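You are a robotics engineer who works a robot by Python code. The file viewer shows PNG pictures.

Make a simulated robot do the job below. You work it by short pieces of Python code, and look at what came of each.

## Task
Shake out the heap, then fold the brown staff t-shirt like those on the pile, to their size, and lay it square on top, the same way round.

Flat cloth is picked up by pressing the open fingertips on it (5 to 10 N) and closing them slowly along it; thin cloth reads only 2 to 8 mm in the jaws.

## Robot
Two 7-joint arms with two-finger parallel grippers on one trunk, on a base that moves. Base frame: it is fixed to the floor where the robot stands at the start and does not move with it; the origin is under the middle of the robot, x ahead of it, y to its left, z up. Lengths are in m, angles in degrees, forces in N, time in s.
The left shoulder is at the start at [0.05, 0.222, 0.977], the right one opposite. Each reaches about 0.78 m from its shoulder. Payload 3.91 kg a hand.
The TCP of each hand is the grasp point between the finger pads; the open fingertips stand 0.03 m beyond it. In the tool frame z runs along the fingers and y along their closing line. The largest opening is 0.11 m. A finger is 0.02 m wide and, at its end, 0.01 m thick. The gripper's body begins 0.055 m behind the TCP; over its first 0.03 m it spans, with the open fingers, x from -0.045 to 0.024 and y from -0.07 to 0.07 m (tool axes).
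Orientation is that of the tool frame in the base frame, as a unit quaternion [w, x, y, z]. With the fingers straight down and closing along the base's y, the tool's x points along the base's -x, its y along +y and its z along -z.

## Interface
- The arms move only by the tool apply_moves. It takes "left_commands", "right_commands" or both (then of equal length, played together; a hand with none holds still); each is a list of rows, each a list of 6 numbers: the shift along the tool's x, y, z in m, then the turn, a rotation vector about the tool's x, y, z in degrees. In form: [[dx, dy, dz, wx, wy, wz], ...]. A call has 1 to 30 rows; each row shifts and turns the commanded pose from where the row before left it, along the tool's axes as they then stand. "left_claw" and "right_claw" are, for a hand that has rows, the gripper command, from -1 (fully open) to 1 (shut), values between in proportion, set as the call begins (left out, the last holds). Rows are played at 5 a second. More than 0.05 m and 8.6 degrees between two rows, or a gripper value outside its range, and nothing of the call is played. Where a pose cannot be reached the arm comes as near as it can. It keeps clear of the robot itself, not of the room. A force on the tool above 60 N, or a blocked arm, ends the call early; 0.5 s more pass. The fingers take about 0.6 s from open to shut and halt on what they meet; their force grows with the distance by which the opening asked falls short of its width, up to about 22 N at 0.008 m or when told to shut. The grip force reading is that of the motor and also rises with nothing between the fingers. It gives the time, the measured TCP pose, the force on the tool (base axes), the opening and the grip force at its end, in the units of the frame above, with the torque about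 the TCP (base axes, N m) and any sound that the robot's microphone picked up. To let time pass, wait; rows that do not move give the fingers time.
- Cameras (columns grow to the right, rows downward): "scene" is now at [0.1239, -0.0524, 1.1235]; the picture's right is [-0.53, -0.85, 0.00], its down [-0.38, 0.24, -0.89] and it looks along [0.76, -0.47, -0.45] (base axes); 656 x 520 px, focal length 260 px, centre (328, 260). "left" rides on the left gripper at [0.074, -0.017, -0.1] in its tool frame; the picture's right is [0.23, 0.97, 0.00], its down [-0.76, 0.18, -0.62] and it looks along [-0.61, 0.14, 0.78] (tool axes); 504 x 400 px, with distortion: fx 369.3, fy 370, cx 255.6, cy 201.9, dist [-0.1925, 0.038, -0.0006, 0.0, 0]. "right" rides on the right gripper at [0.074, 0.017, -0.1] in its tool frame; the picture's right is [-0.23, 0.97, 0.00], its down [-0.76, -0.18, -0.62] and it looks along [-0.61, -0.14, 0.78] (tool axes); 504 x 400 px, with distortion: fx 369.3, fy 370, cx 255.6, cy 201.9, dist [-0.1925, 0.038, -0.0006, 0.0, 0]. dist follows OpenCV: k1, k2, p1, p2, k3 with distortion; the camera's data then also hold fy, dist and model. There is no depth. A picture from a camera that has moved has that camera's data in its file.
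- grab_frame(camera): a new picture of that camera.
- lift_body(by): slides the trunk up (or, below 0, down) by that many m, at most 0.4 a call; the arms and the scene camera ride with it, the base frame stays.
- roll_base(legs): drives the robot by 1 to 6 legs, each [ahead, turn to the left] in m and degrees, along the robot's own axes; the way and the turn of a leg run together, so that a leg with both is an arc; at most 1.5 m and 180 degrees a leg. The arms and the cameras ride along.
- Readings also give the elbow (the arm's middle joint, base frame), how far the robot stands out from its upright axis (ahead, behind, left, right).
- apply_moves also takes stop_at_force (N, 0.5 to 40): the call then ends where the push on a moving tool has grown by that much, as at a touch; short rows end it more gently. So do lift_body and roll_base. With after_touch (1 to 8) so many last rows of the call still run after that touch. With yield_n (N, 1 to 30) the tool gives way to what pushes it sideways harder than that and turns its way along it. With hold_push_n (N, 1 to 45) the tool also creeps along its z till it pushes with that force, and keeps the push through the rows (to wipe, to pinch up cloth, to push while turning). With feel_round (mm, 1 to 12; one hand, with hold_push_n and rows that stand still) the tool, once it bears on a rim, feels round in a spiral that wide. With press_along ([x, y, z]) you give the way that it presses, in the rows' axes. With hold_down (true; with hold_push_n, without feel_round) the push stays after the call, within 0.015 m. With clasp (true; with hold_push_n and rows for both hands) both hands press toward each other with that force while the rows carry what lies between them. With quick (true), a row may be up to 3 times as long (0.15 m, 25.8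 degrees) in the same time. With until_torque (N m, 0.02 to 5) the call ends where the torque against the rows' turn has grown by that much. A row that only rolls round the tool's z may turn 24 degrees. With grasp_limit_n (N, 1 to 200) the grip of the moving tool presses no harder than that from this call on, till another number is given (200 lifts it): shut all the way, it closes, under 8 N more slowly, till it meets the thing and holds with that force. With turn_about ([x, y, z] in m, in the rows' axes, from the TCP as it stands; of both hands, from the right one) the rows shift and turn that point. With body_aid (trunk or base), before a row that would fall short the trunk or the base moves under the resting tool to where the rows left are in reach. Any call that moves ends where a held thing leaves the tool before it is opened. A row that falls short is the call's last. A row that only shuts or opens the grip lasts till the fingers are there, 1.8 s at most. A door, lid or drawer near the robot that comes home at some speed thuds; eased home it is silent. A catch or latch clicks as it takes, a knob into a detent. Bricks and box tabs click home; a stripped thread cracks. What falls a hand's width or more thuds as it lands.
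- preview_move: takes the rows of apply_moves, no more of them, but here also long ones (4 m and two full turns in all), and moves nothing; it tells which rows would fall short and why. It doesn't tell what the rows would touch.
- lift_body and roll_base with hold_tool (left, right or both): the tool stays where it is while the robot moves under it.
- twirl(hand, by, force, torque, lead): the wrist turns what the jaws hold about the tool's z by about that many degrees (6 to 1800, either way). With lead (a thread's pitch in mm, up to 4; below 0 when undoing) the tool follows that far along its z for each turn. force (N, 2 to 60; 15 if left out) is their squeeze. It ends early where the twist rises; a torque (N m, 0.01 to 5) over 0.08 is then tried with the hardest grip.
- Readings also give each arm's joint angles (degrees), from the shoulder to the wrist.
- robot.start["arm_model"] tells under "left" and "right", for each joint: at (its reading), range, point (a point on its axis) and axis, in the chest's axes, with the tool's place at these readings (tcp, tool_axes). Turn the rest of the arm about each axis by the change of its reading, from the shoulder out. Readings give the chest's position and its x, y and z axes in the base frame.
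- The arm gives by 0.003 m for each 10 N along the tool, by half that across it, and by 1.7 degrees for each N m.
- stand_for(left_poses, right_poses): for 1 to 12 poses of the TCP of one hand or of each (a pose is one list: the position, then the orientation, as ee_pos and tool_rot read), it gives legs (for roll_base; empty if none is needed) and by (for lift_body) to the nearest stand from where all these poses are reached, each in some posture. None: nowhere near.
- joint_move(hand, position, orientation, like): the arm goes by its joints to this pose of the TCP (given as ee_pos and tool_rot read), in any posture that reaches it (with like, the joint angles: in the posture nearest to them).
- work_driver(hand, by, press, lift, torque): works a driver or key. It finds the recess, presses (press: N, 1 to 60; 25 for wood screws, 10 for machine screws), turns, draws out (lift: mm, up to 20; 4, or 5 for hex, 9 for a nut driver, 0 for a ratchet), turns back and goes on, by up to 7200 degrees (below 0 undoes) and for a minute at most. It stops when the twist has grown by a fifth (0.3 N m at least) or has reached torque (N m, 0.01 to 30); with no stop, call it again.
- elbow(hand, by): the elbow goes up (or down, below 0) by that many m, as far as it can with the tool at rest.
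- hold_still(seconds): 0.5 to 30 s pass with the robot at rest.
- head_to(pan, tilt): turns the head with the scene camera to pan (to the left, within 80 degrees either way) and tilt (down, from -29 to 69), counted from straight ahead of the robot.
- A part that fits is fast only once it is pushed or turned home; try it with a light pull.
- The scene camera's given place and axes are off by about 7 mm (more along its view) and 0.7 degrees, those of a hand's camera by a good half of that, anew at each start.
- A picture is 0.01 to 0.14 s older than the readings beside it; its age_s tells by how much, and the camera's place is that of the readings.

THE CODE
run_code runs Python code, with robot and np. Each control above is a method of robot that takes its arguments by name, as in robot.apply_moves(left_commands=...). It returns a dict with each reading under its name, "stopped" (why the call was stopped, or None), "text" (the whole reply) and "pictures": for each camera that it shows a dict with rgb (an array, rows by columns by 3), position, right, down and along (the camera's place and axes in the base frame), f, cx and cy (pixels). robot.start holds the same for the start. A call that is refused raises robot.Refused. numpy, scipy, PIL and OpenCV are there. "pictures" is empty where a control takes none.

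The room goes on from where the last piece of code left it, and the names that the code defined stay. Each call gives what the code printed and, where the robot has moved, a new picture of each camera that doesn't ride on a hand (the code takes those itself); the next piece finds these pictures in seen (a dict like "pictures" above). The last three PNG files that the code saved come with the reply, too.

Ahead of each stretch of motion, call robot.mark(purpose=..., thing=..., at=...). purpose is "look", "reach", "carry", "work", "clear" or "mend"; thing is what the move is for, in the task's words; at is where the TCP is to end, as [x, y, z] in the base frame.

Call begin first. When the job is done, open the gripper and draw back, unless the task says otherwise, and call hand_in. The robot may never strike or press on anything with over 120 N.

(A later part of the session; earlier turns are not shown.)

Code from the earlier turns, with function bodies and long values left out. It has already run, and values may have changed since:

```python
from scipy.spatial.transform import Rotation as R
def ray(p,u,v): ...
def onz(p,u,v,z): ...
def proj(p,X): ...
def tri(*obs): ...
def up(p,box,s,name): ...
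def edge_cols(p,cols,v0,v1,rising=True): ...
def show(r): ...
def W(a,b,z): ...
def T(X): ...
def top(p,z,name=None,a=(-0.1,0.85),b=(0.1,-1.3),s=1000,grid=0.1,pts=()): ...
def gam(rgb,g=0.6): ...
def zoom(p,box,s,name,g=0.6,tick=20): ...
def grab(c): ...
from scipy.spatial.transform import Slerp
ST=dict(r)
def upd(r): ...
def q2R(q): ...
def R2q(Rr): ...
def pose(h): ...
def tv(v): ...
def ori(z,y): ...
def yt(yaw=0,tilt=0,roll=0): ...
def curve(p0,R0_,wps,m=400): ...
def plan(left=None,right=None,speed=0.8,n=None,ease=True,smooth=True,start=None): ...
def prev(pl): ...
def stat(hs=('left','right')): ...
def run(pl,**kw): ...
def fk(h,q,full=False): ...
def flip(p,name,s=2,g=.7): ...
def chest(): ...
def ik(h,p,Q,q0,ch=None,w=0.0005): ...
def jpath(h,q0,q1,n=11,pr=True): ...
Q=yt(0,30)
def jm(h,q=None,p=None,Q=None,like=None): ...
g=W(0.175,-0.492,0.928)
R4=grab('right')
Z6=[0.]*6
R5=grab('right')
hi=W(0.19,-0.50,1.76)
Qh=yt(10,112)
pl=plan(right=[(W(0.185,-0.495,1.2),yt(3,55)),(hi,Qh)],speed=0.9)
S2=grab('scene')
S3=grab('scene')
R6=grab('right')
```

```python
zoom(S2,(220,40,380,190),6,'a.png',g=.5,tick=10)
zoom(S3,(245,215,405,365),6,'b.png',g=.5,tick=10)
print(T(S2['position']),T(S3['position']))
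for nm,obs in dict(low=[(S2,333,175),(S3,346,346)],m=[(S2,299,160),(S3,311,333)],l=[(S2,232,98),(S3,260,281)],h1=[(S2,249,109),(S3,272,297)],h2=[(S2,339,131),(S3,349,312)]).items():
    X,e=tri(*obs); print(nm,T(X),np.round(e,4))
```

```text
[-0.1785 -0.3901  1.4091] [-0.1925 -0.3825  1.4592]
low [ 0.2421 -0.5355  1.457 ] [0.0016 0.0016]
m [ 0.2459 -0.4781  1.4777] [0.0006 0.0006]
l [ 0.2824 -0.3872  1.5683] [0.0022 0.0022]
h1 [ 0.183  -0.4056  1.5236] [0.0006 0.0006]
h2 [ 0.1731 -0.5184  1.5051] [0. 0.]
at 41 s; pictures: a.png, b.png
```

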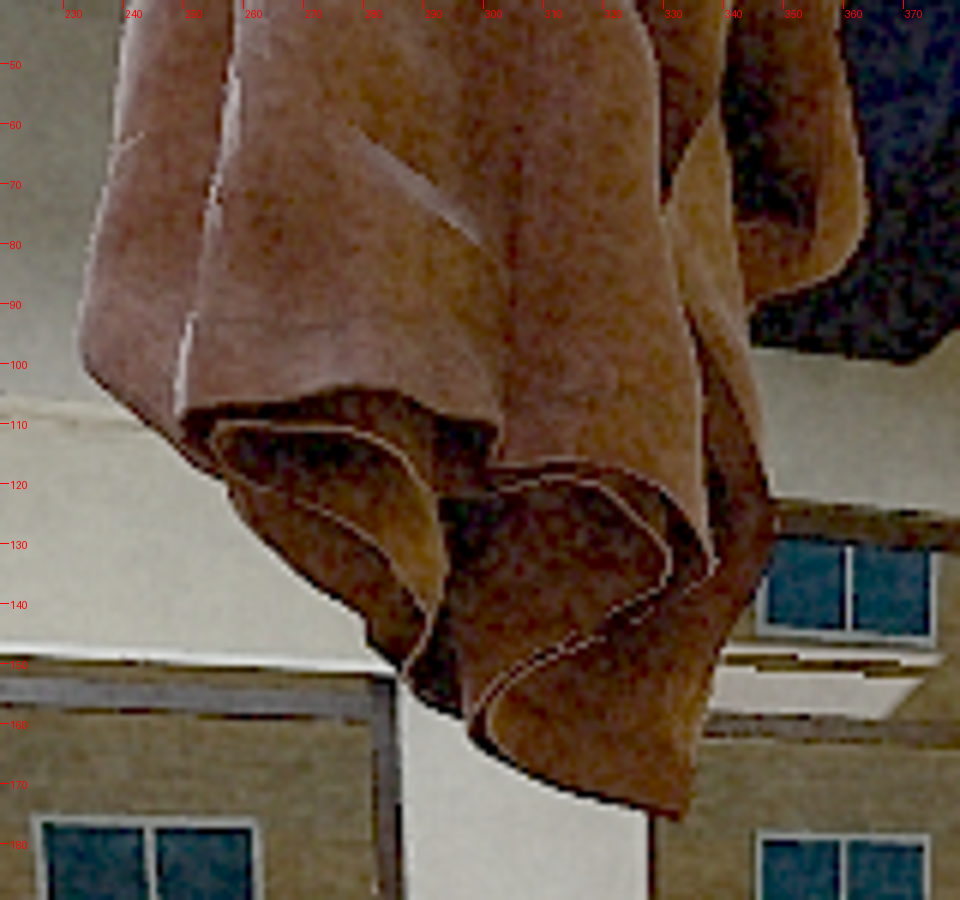

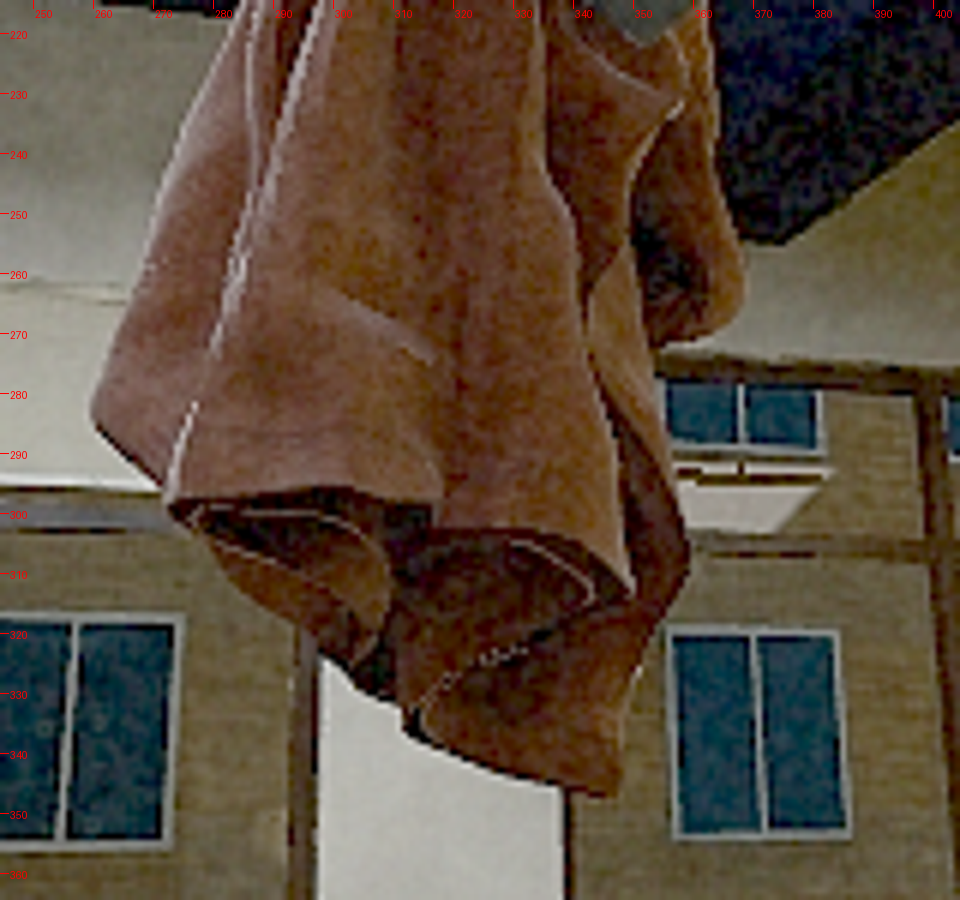

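```python
def track(h,pl,q=None,start=None,ch=None,pr=True,every=3):
    p,Qc=start or pose(h); q=np.array(q if q is not None else ST[h+'_joint angles'],float); worst=0
    for i,rw in enumerate(pl[h+'_commands']):
        p=p+Qc.apply(rw[:3]); Qc=Qc*R.from_rotvec(rw[3:],degrees=True)
        q,e,ea,el=ik(h,p,Qc,q,ch); worst=max(worst,e)
        if pr and (i%every==0 or i==len(pl[h+'_commands'])-1): print(i,q.round(0),round(e,3),round(ea,1),el.round(2))
    return q,worst
H1=W(0.243,-0.522,1.478)
QL=ori((0.3,-0.5,0.81),(-1,0,0)); preL=H1-QL.apply([0,0,0.13])
print(T(preL),np.degrees((pose('left')[1].inv()*QL).magnitude()))
for q0 in ([60,10,-30,60,0,50,90],[60,10,-30,60,0,50,-90]): print(ik('left',preL,QL,q0))
mid=(W(0.2,-0.36,1.28),ori((0.6,-0.8,0),(-0.8,-0.6,0)))
pl=plan(left=[mid,(preL,QL)]); prev(pl); track('left',pl)
pl=plan(left=[(W(0.2,-0.36,1.28),Slerp([0,1],R.concatenate([pose('left')[1],QL]))(0.55)),(preL,QL)]); prev(pl); track('left',pl)
```

```text
[ 0.2039 -0.4569  1.3725] 169.93813018473335
(array([ 64.4219,   5.9499, -58.6101,  89.0585,  90.002 ,  28.6324, 170.    ]), np.float64(0.0033517937657132103), np.float64(8.845744894029954), array([ 0.0075, -0.1219,  1.1174]))
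(array([  48.4689,  -12.0719,  -30.7823,   81.4122,  -10.7969,   20.6253, -110.9123]), np.float64(9.926417141301669e-09), np.float64(2.0771674563378112e-05), array([-0.0377, -0.2082,  1.0578]))
32 rows: every row is in reach
0 [ 141.    6. -127.   53.  -33.  102. -142.] 0.0 0.0 [-0.07 -0.12  1.46]
3 [ 137.   12. -127.   56.  -25.   96. -131.] 0.0 0.0 [-0.06 -0.09  1.44]
6 [ 135.   19. -126.   63.  -17.   85. -120.] 0.0 0.0 [-0.05 -0.05  1.43]
9 [ 133.   26. -126.   72.   -9.   71. -111.] 0.0 0.0 [-0.06 -0.02  1.41]
12 [ 131.   33. -126.   82.   -2.   54. -104.] 0.0 0.0 [-0.06  0.01  1.4 ]
15 [ 128.   39. -123.   93.    6.   34. -100.] 0.0 0.0 [-0.07  0.04  1.38]
18 [ 119.   43. -114.  104.   14.   11.  -99.] 0.0 0.0 [-0.06  0.05  1.34]
21 [ 99.  43. -93. 112.  12. -15. -94.] 0.0 0.0 [-0.04  0.05  1.27]
24 [ 68.  33. -63. 106.  -6.  -8. -92.] 0.0 0.0 [-0.02  0.01  1.15]
27 [ 52.  12. -43.  97. -13.   4. -99.] 0.0 0.0 [-0.02 -0.09  1.07]
30 [  48.  -10.  -31.   83.  -14.   19. -108.] 0.0 0.0 [-0.04 -0.2   1.05]
31 [  48.  -13.  -30.   81.  -14.   21. -109.] 0.0 0.0 [-0.04 -0.21  1.06]
27 rows: every row is in reach
0 [ 140.    5. -127.   51.  -33.  103. -143.] 0.0 0.0 [-0.07 -0.12  1.46]
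3 [ 131.    7. -124.   45.  -23.  105. -139.] 0.0 0.0 [-0.03 -0.12  1.42]
6 [ 122.    9. -120.   39.  -12.  105. -133.] 0.0 0.0 [-0.01 -0.11  1.38]
9 [ 113.   11. -115.   38.   -1.  101. -127.] 0.0 0.0 [ 0.01 -0.1   1.35]
12 [ 106.   15. -110.   43.    9.   93. -123.] 0.0 0.0 [ 0.02 -0.08  1.31]
15 [  99.   19. -105.   53.   21.   81. -122.] 0.0 0.0 [ 0.02 -0.06  1.28]
18 [  92.   21.  -98.   63.   33.   68. -126.] 0.0 0.0 [ 0.02 -0.05  1.24]
21 [  84.   20.  -88.   73.   48.   54. -136.] 0.0 0.0 [ 0.02 -0.05  1.21]
24 [  74.   13.  -73.   80.   66.   42. -155.] 0.0 0.0 [ 0.02 -0.09  1.16]
26 [  71.    8.  -67.   81.   74.   38. -165.] 0.0 0.0 [ 0.02 -0.11  1.14]
at 41 s; pictures: scene
```

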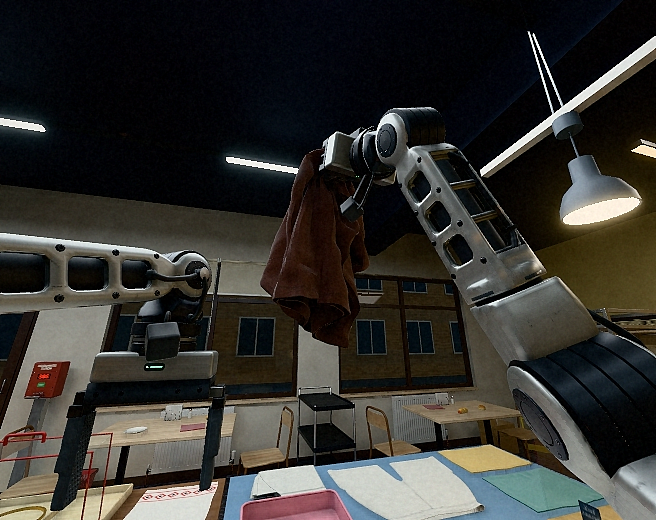

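```python
pl=plan(left=[mid,(preL,QL)],speed=0.95); prev(pl)
robot.mark(purpose='reach',thing='hem corner of the t-shirt',at=list(H1))
run(pl,left_claw=-0.5); stat()
L2=grab('left'); zoom(L2,(0,0,504,400),2.2,'a.png',g=.6,tick=50)
S4=grab('scene'); zoom(S4,(200,200,440,460),4,'b.png')
```

```text
27 rows: every row is in reach
["left joints allow a turn about the tool's z of: [50.0, -340.0]"]
left T [ 0.2037 -0.4569  1.3728] z [ 0.3  -0.5   0.81] y [-0.95 -0.16  0.26] F [0.8, 0.0, -3.0] w 0.083 g 0.1 q [47.6, -13.5, -28.9, 81.6, -17.9, 20.8, -105.5] elb [-0.04 -0.22  1.06]
right T [ 0.1933 -0.4991  1.7598] z [0.91 0.16 0.37] y [-0.17  0.98  0.  ] F [-0.2, -3.1, 0.8] w 0.0066 g 16.6 q [125.4, 9.9, -33.3, 55.3, 27.3, -59.2, 22.1] elb [-0.03 -0.62  1.42]
t 46.5 stopped None chest [-0.3147 -0.3592  1.2359] hd -9.8
at 47 s; pictures: scene, a.png, b.png
```

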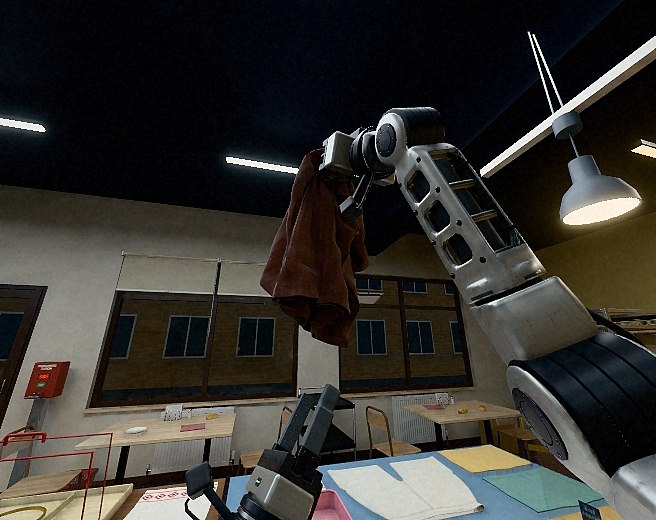

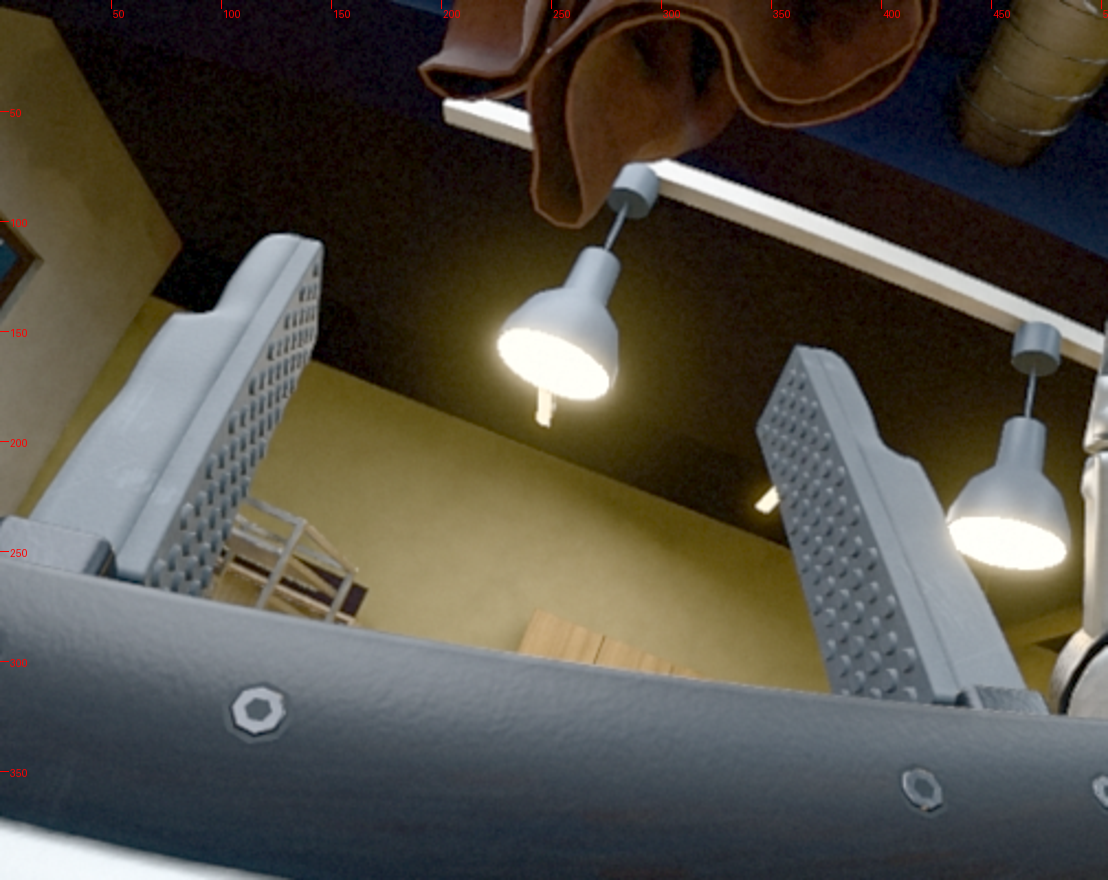

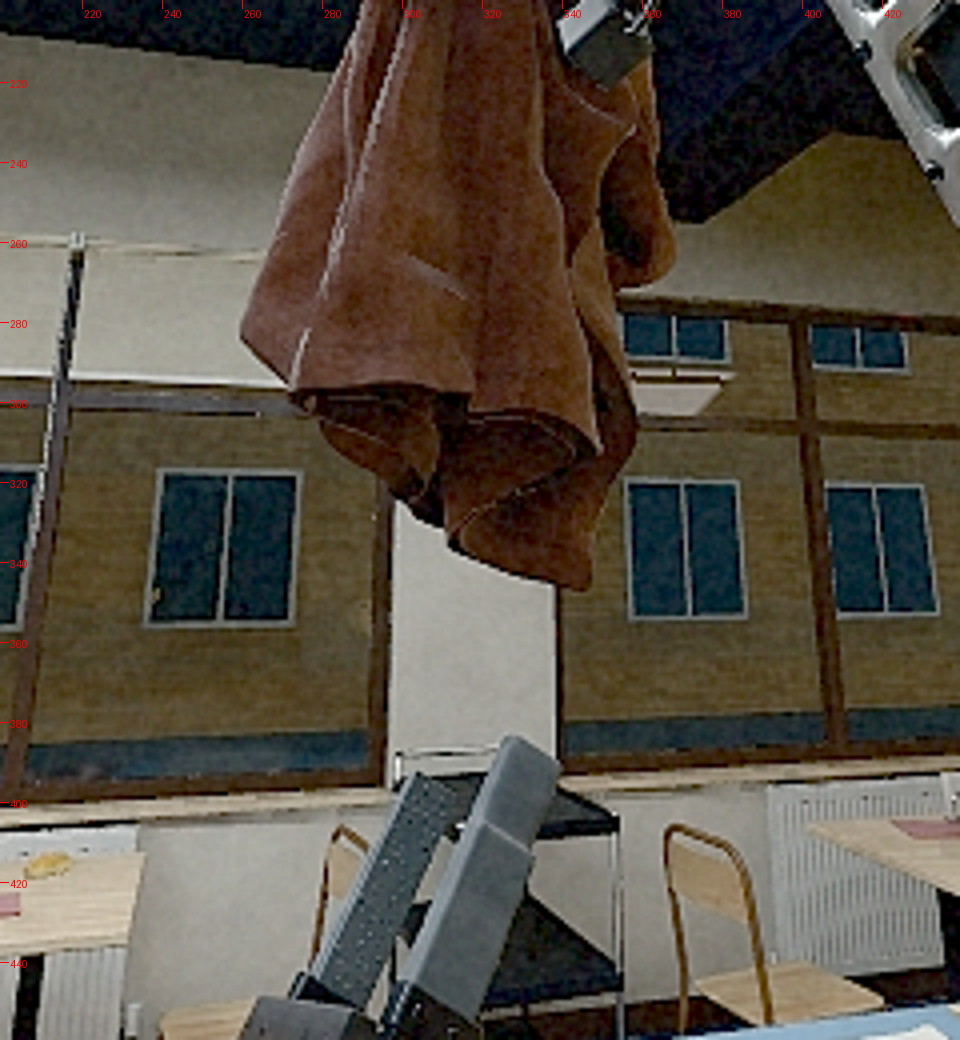

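```python
def tips(h):
    p,Qc=pose(h); w=ST[h+'_width']/2+0.005
    return np.array([p+Qc.apply([0,s*w,0.03]) for s in(1,-1)])
print(proj(S4,tips('left')),proj(L2,tips('left')))
for nm,obs in dict(low=[(S4,346,346),(L2,259,101)],m=[(S4,311,333),(L2,245,30)],oth=[(S4,303,324),(L2,191,31)],oth2=[(S4,310,331),(L2,191,31)],h2=[(S4,349,312),(L2,370,56)],r=[(S4,358,306),(L2,325,58)]).items():
    X,e=tri(*obs); p,Qc=pose('left'); print(nm,T(X),np.round(e,4),Qc.inv().apply(X-p))
```

```text
[[324.0018 384.6675]
 [300.3007 393.7249]] [[361.2631 170.056 ]
 [142.2583 125.9357]]
low [ 0.233  -0.5321  1.4588] [0.0028 0.0028] [-0.0184  0.006   0.1163]
m [ 0.2484 -0.4818  1.4739] [0.005 0.005] [ 0.0323 -0.0128  0.1078]
oth [ 0.2819 -0.4832  1.4813] [0.0182 0.0182] [ 0.035  -0.0427  0.1246]
oth2 [ 0.2822 -0.4902  1.4757] [0.0093 0.0093] [ 0.0261 -0.0432  0.1237]
h2 [ 0.1771 -0.5162  1.5081] [0.0047 0.0047] [0.0212 0.0695 0.1314]
r [ 0.2057 -0.5436  1.5214] [0.0037 0.0037] [0.005  0.0499 0.1646]
at 47 s; pictures: none, as the robot has not moved
```

```python
CAL=[(S4,tips('left')[0],(332,387)),(S4,tips('left')[1],(307,395))]
p,Qc=pose('left'); tgt=p+Qc.apply([0.0,0.007,0.116])
pl=plan(left=[(tgt,Qc)],speed=0.55); prev(pl)
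run(pl,left_claw=-0.1); stat(['left'])
L3=grab('left'); zoom(L3,(0,0,504,400),2.2,'a.png',g=.6,tick=50)
S5=grab('scene'); zoom(S5,(250,250,410,410),6,'b.png',tick=10)
```

```text
7 rows: every row is in reach
["left joints allow a turn about the tool's z of: [60.0, -330.0]"]
left T [ 0.2318 -0.5164  1.4682] z [ 0.3  -0.5   0.81] y [-0.95 -0.16  0.25] F [0.6, 0.2, -2.8] w 0.06 g 0.0 q [68.9, -23.4, -25.4, 58.8, -8.4, 20.6, -113.9] elb [-0.01 -0.26  1.16]
t 49.3 stopped None chest [-0.3148 -0.3593  1.236 ] hd -9.8
at 50 s; pictures: scene, a.png, b.png
```

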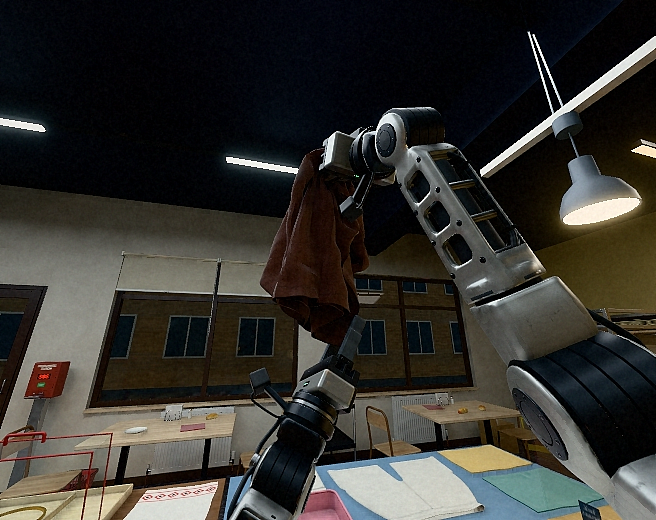

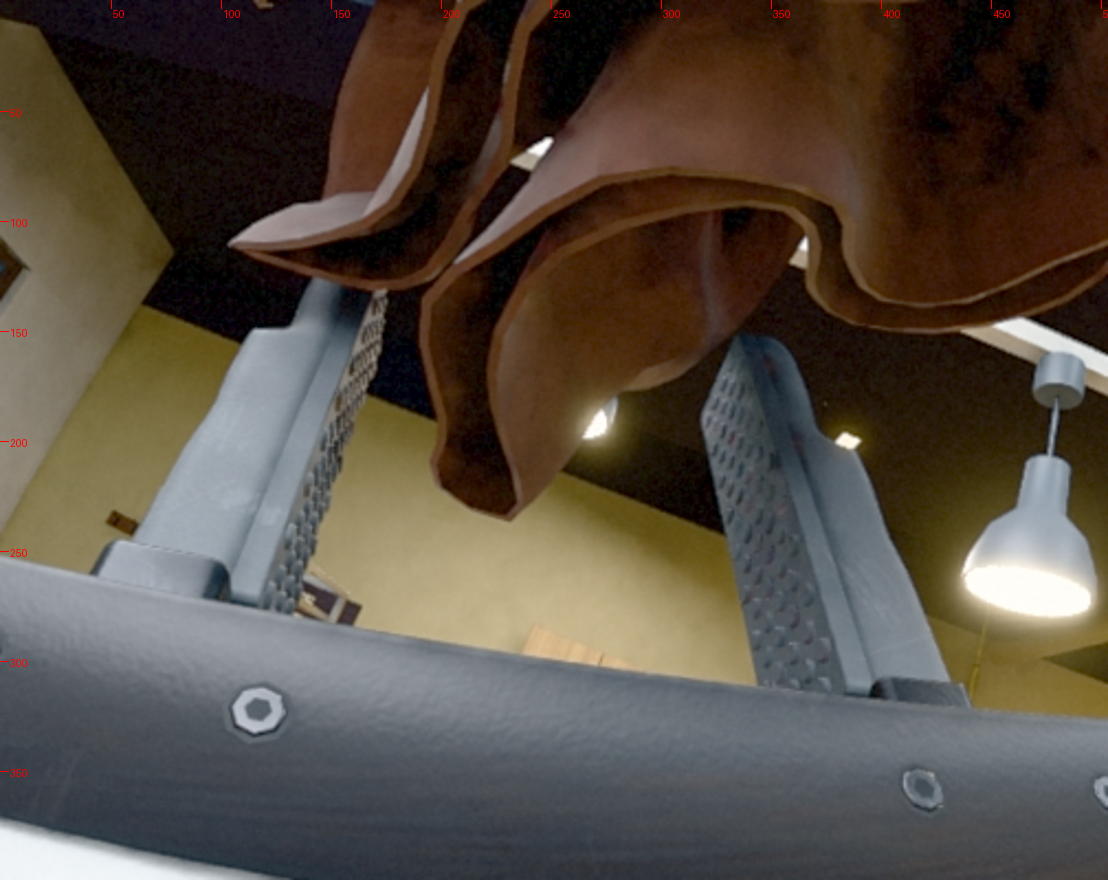

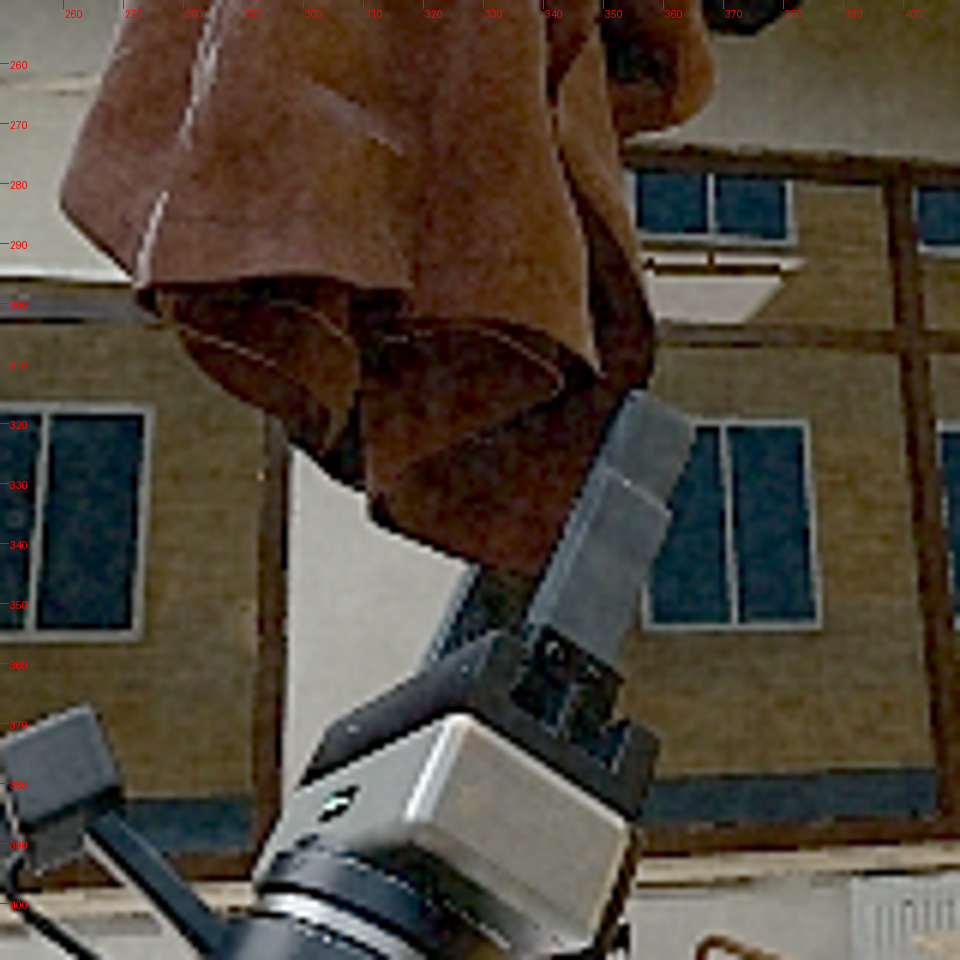

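```python
CAL.append((S5,tips('left')[0],(360.5,318)))
p,Qc=pose('left')
for nm,obs in dict(low=[(L2,263,102),(L3,230,235)],low2=[(L2,243,90),(L3,197,214)],oth=[(L2,191,31),(L3,104,110)],m=[(L2,241,36),(L3,193,137)]).items():
    X,e=tri(*obs); print(nm,T(X),np.round(e,4),Qc.inv().apply(X-p))
print(proj(S5,tips('left')))
```

```text
low [ 0.2315 -0.5177  1.4518] [0.0032 0.0032] [-0.0098 -0.0037 -0.0127]
low2 [ 0.2441 -0.5137  1.4529] [0.0027 0.0027] [-0.0058 -0.016  -0.0101]
oth [ 0.2792 -0.4902  1.4645] [0.0017 0.0017] [ 0.0202 -0.0503 -0.0019]
m [ 0.2478 -0.4821  1.4626] [0.001 0.001] [ 0.0261 -0.0221 -0.017 ]
[[352.5636 316.8785]
 [333.8948 330.3086]]
at 50 s; pictures: none, as the robot has not moved
```

```python
run({'left_commands':[[0.008,-0.002,0.0,0,0,0]]})
run({'left_commands':[Z6]*4},left_claw=1); stat()
L4=grab('left'); zoom(L4,(0,0,504,400),2.2,'a.png',g=.6,tick=50)
```

```text
["left joints allow a turn about the tool's z of: [60.0, -330.0]"]
["left joints allow a turn about the tool's z of: [60.0, -330.0]"]
left T [ 0.2336 -0.5089  1.4721] z [ 0.3  -0.5   0.81] y [-0.95 -0.16  0.26] F [0.5, -0.3, -2.0] w 0.0037 g 7.5 q [69.3, -22.2, -25.7, 59.8, -8.3, 19.9, -112.7] elb [-0.   -0.26  1.16]
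right T [ 0.1932 -0.4993  1.7597] z [0.91 0.16 0.37] y [-0.18  0.98  0.  ] F [-0.4, -3.1, 1.0] w 0.0066 g 17.1 q [125.4, 9.9, -33.3, 55.3, 27.3, -59.3, 22.1] elb [-0.03 -0.62  1.42]
t 56.3 stopped None chest [-0.3148 -0.3592  1.236 ] hd -9.8
at 56 s; pictures: scene, a.png
```

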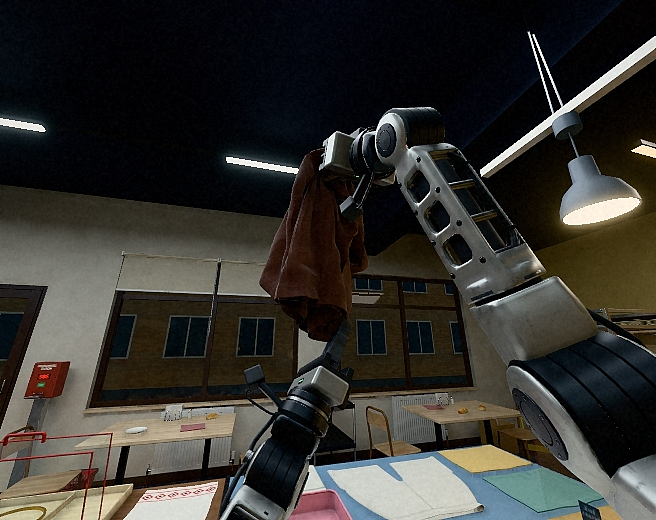

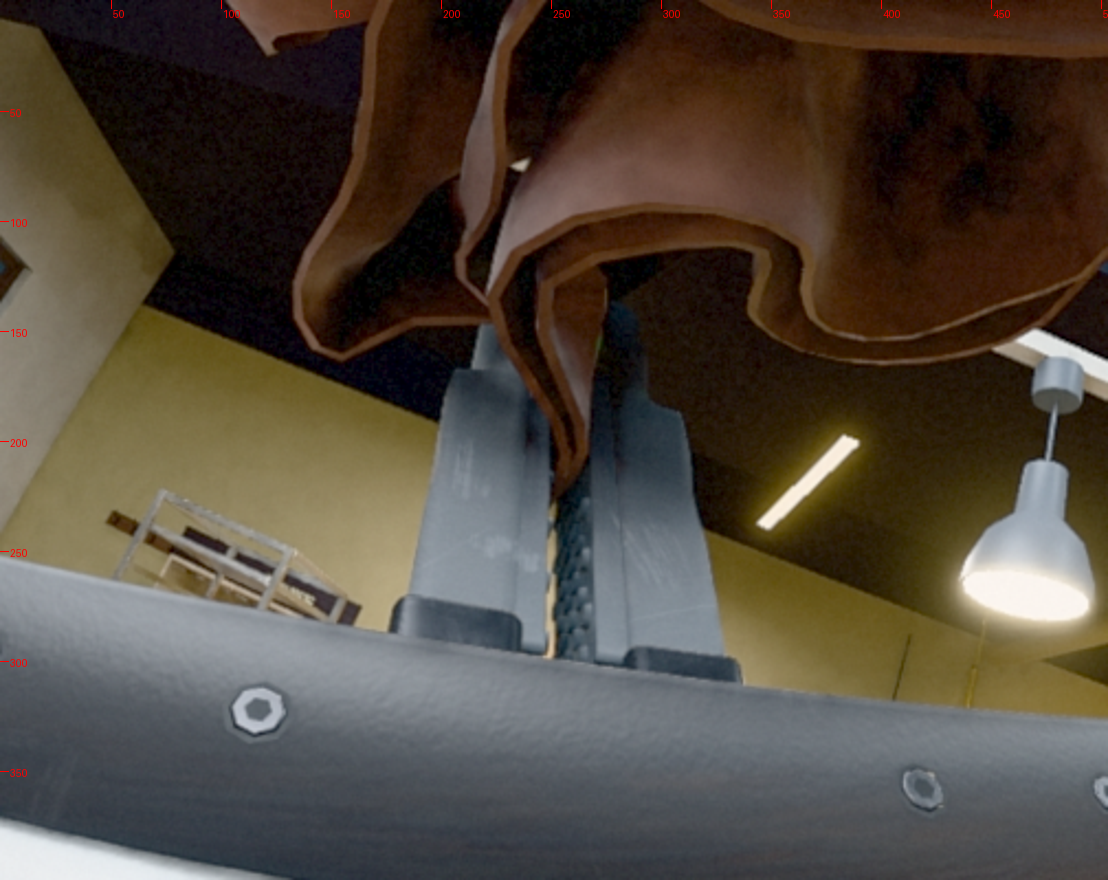

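```python
def orx(z,x):
    "z finger dir, x camera side (table axes)"
    z=np.array(z,float); z/=np.linalg.norm(z); return ori(z,np.cross(z,np.array(x,float)))
QL1=orx((0.5,-0.75,0.42),(0,0,1)); QL2=orx((0.6,-0.8,0.0),(0,0,1))
pl=plan(left=[(W(0.2,-0.35,1.5),QL1),(W(0.17,-0.30,1.64),QL2)],right=[(W(0.2,-0.52,1.66),yt(10,85)),(W(0.2,-0.53,1.5),yt(10,55))],speed=0.85); prev(pl)
track('left',pl,every=5);track('right',pl,every=5)
robot.mark(purpose='work',thing='shake out the heap',at=list(W(0.17,-0.30,1.64)))
run(pl); stat()
L5=grab('left'); zoom(L5,(0,0,504,400),2,'a.png',g=.6,tick=50)
S6=grab('scene'); zoom(S6,(100,130,460,520),2.6,'b.png')
```

```text
12 rows: every row is in reach
0 [  69.  -18.  -28.   65.   -8.   16. -111.] 0.0 0.0 [ 0.   -0.24  1.15]
5 [ 93.  30. -61.  96.  11.  -9. -97.] 0.0 0.0 [-0.   -0.    1.26]
10 [ 117.   25.  -47.   72.   90.  -55. -170.] 0.001 1.8 [-0.03 -0.02  1.37]
11 [ 120.   23.  -47.   68.   90.  -59. -170.] 0.001 3.1 [-0.03 -0.03  1.39]
0 [126.  10. -33.  55.  28. -61.  21.] 0.0 0.0 [-0.03 -0.62  1.42]
5 [124.  14. -33.  60.  37. -83.  19.] 0.0 0.0 [-0.03 -0.64  1.41]
10 [ 111.   19.  -33.   75.   49. -110.   24.] 0.0 0.0 [-0.   -0.67  1.35]
11 [ 109.   19.  -33.   76.   49. -112.   25.] 0.0 0.0 [-0.   -0.67  1.35]
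["left joints allow a turn about the tool's z of: [170.0, -220.0]", "right joints allow a turn about the tool's z of: [150.0, -200.0]"]
left T [ 0.1696 -0.3     1.639 ] z [ 0.6 -0.8  0. ] y [-0.8 -0.6  0. ] F [2.5, -0.2, -2.8] w 0.0037 g 6.9 q [163.7, 22.2, -135.5, 65.2, 17.7, 34.6, -42.1] elb [-0.17 -0.04  1.5 ]
right T [ 0.1998 -0.5309  1.4998] z [ 0.8   0.14 -0.58] y [-0.17  0.99 -0.  ] F [-0.4, -0.7, 2.4] w 0.0063 g 16.3 q [112.9, 23.2, -40.7, 75.8, 57.3, -108.1, 28.3] elb [-0.01 -0.69  1.36]
t 59.4 stopped None chest [-0.3148 -0.3591  1.2362] hd -9.8
at 60 s; pictures: scene, a.png, b.png
```

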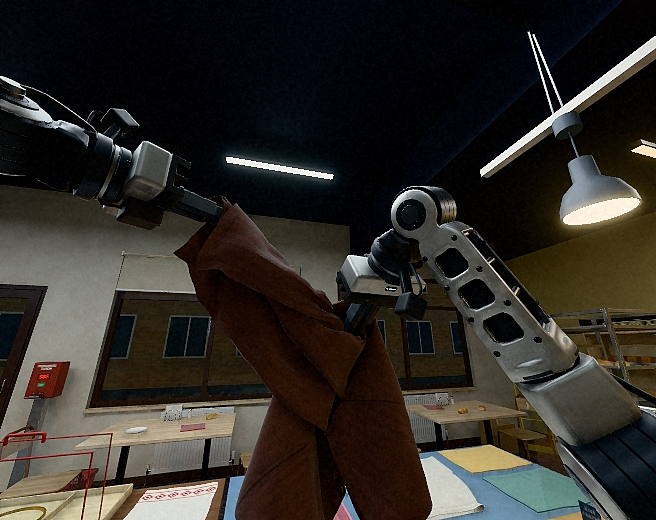

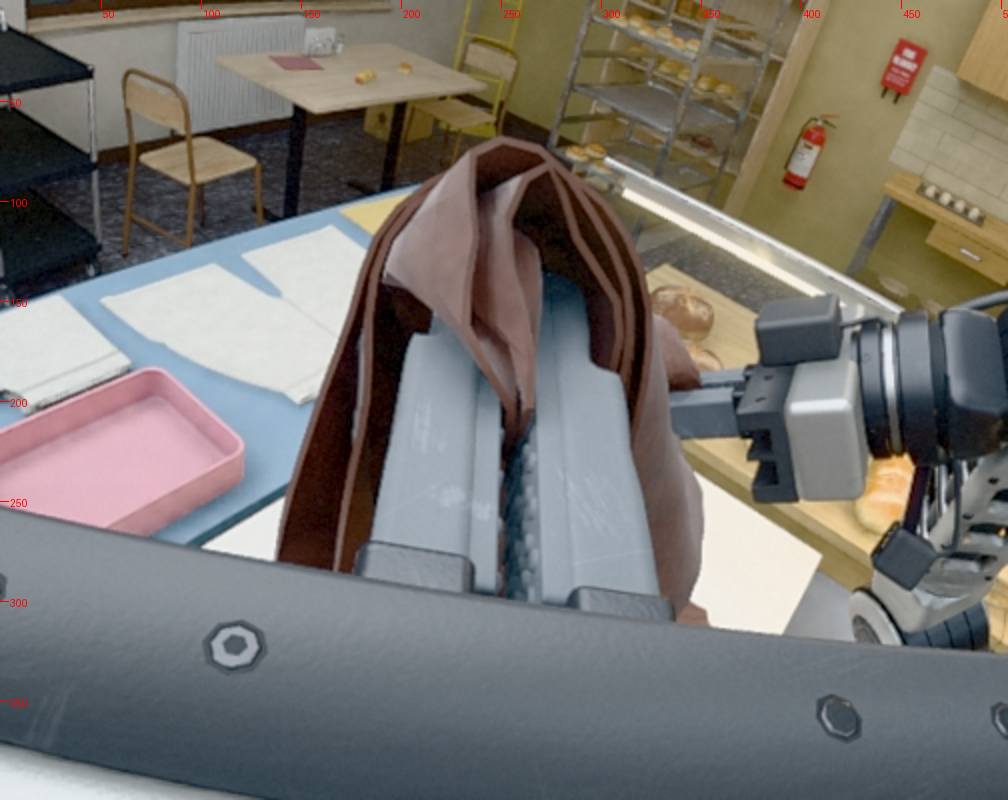

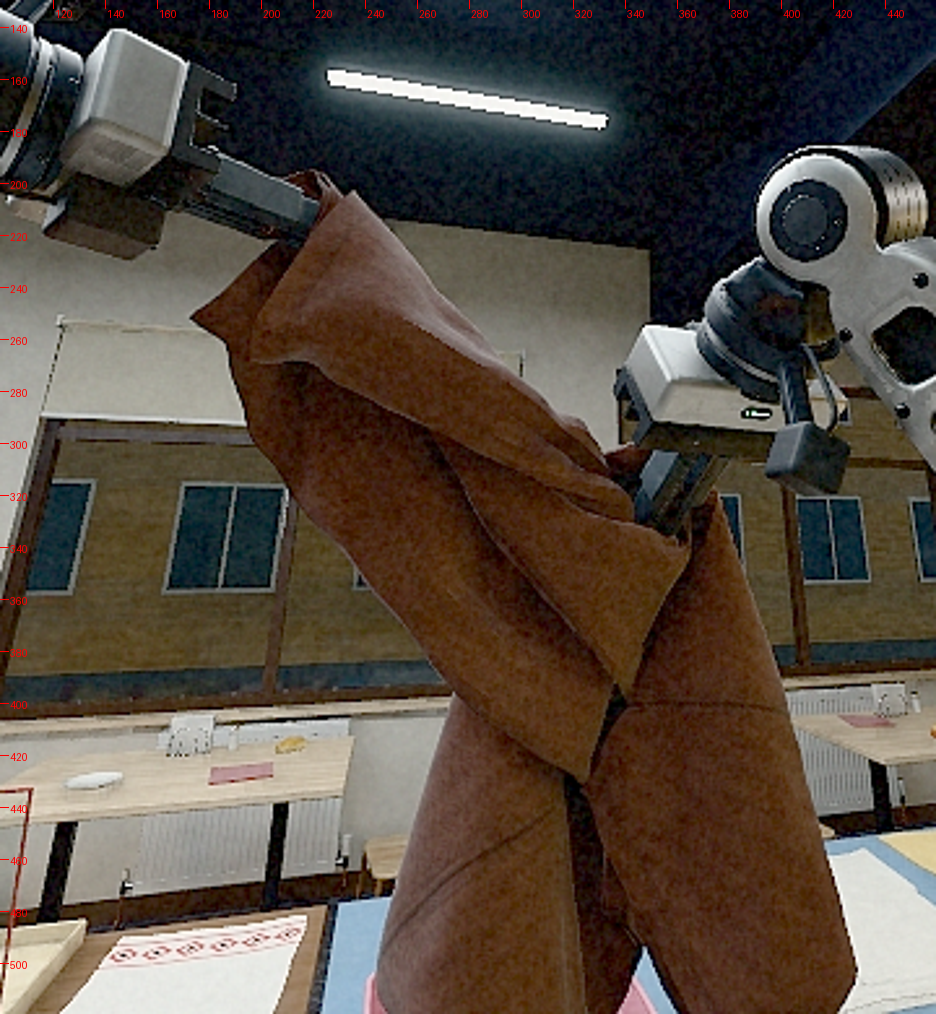

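```python
robot.mark(purpose='work',thing='shake out the heap',at=list(W(0.16,-0.33,1.70)))
run({'right_commands':[Z6]*2},right_claw=-1)
QL3=orx((0.62,-0.75,0.15),(0,0,1))
pl=plan(left=[(W(0.165,-0.31,1.66),QL2),(W(0.16,-0.33,1.70),QL3)],right=[(W(0.13,-0.58,1.54),yt(18,65)),(W(0.07,-0.62,1.47),yt(40,88))],speed=0.7); prev(pl)
run(pl); 
upd(robot.head_to(pan=-5,tilt=5)); stat()
S7=grab('scene'); zoom(S7,(150,0,480,520),2.2,'b.png')
L6=grab('left'); zoom(L6,(0,0,504,400),2,'a.png',g=.6,tick=50)
R7=grab('right'); zoom(R7,(0,0,504,400),2,'c.png',g=.6,tick=50)
```

```text
["right joints allow a turn about the tool's z of: [150.0, -200.0]"]
10 rows: every row is in reach
["left joints allow a turn about the tool's z of: [170.0, -220.0]", "right joints allow a turn about the tool's z of: [160.0, -180.0]"]
left T [ 0.1603 -0.33    1.7004] z [ 0.63 -0.76  0.15] y [-0.77 -0.64 -0.  ] F [1.4, -0.1, -3.0] w 0.0037 g 6.5 q [159.0, 18.9, -121.1, 56.7, -3.2, 27.6, -25.3] elb [-0.15 -0.06  1.5 ]
right T [ 0.0704 -0.6203  1.4701] z [ 0.76  0.65 -0.03] y [-0.65  0.76  0.  ] F [-1.4, -2.8, 2.4] w 0.11 g 0.0 q [71.6, 62.6, -3.4, 115.4, 96.0, -70.1, 13.4] elb [-0.13 -0.84  1.21]
t 65.3 stopped None chest [-0.3148 -0.3592  1.2361] hd -9.8
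at 67 s; pictures: scene, b.png, a.png, c.png
```

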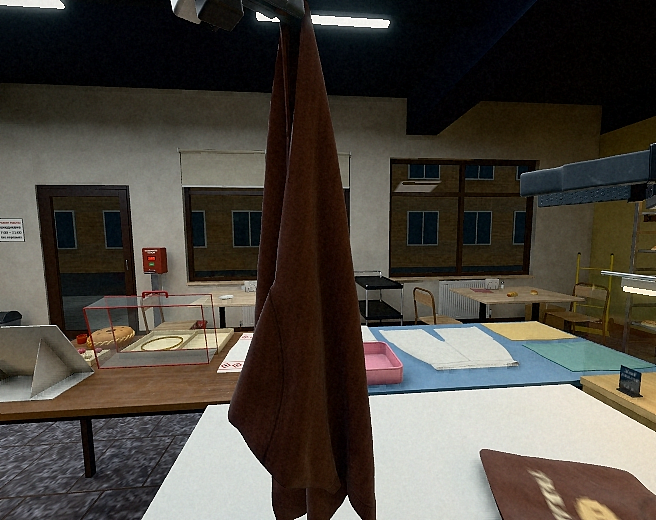

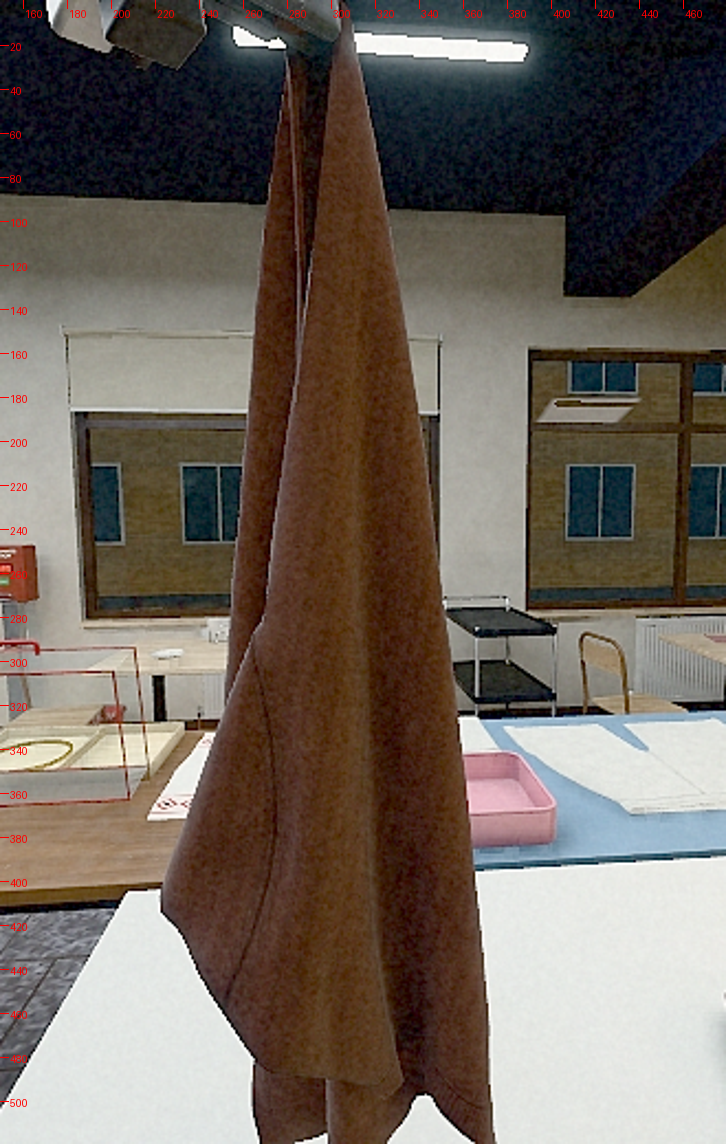

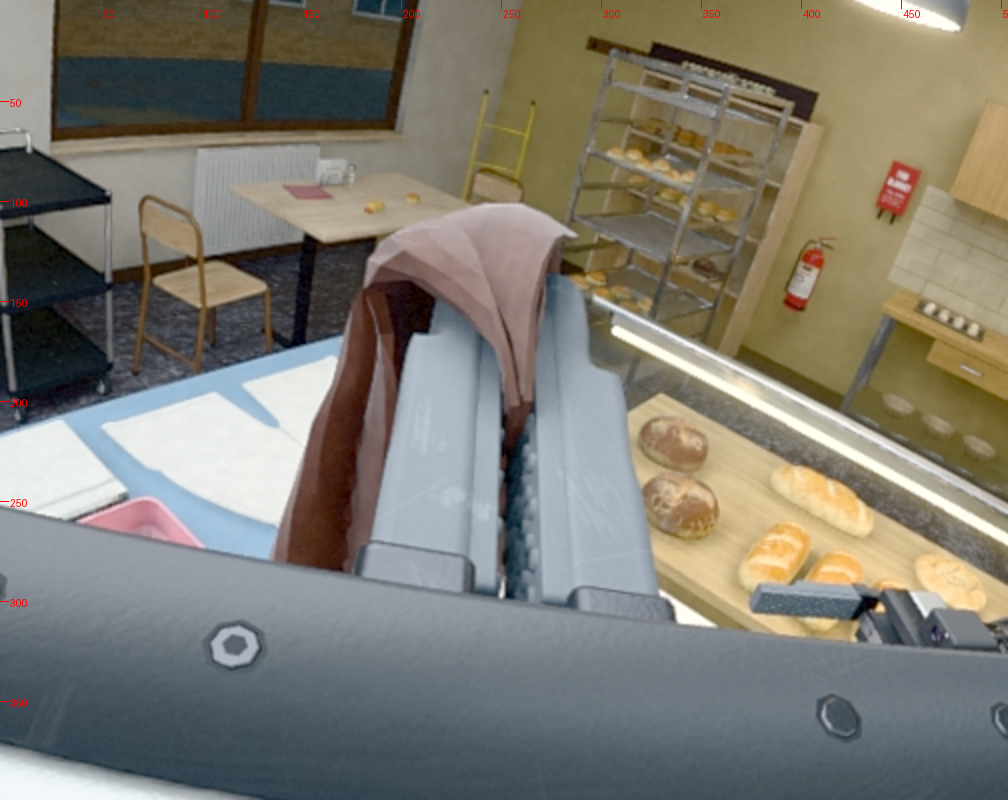

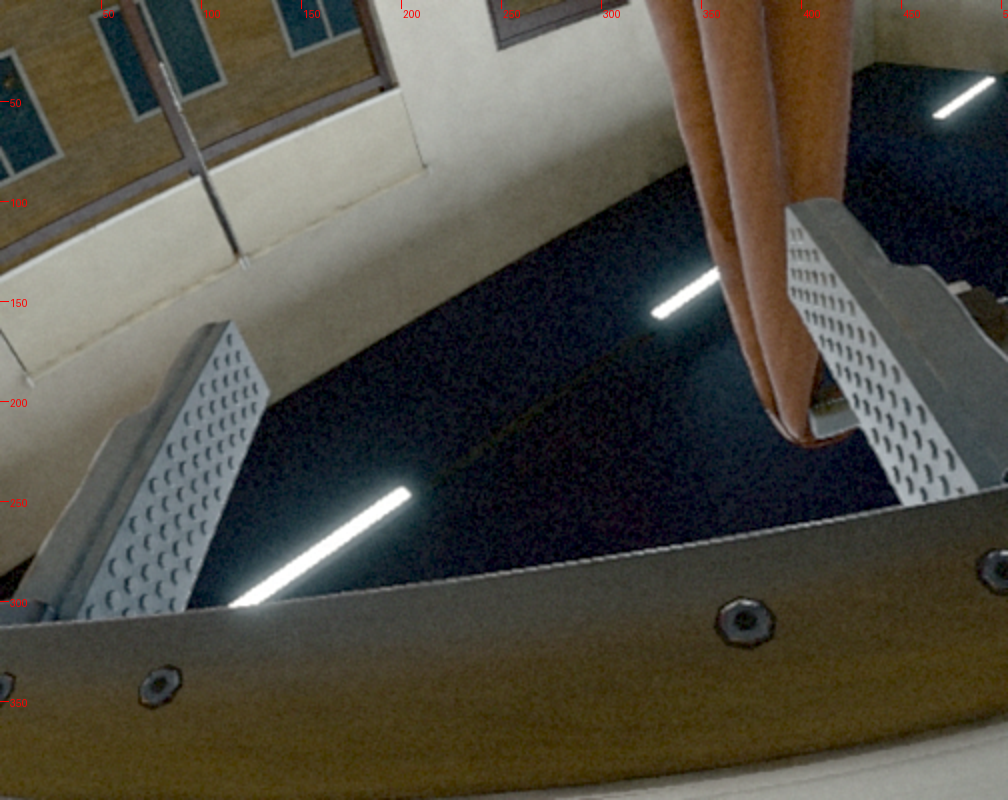

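```python
upd(robot.head_to(pan=-14,tilt=32))
S8=grab('scene'); zoom(S8,(200,120,440,480),3.2,'a.png',g=.5)
zoom(S7,(200,260,400,520),4,'b.png',g=.5)
print(T(S7['position']),T(S8['position']))
```

```text
[-0.1752 -0.3677  1.4209] [-0.1811 -0.3823  1.3738]
at 70 s; pictures: scene, a.png, b.png
```

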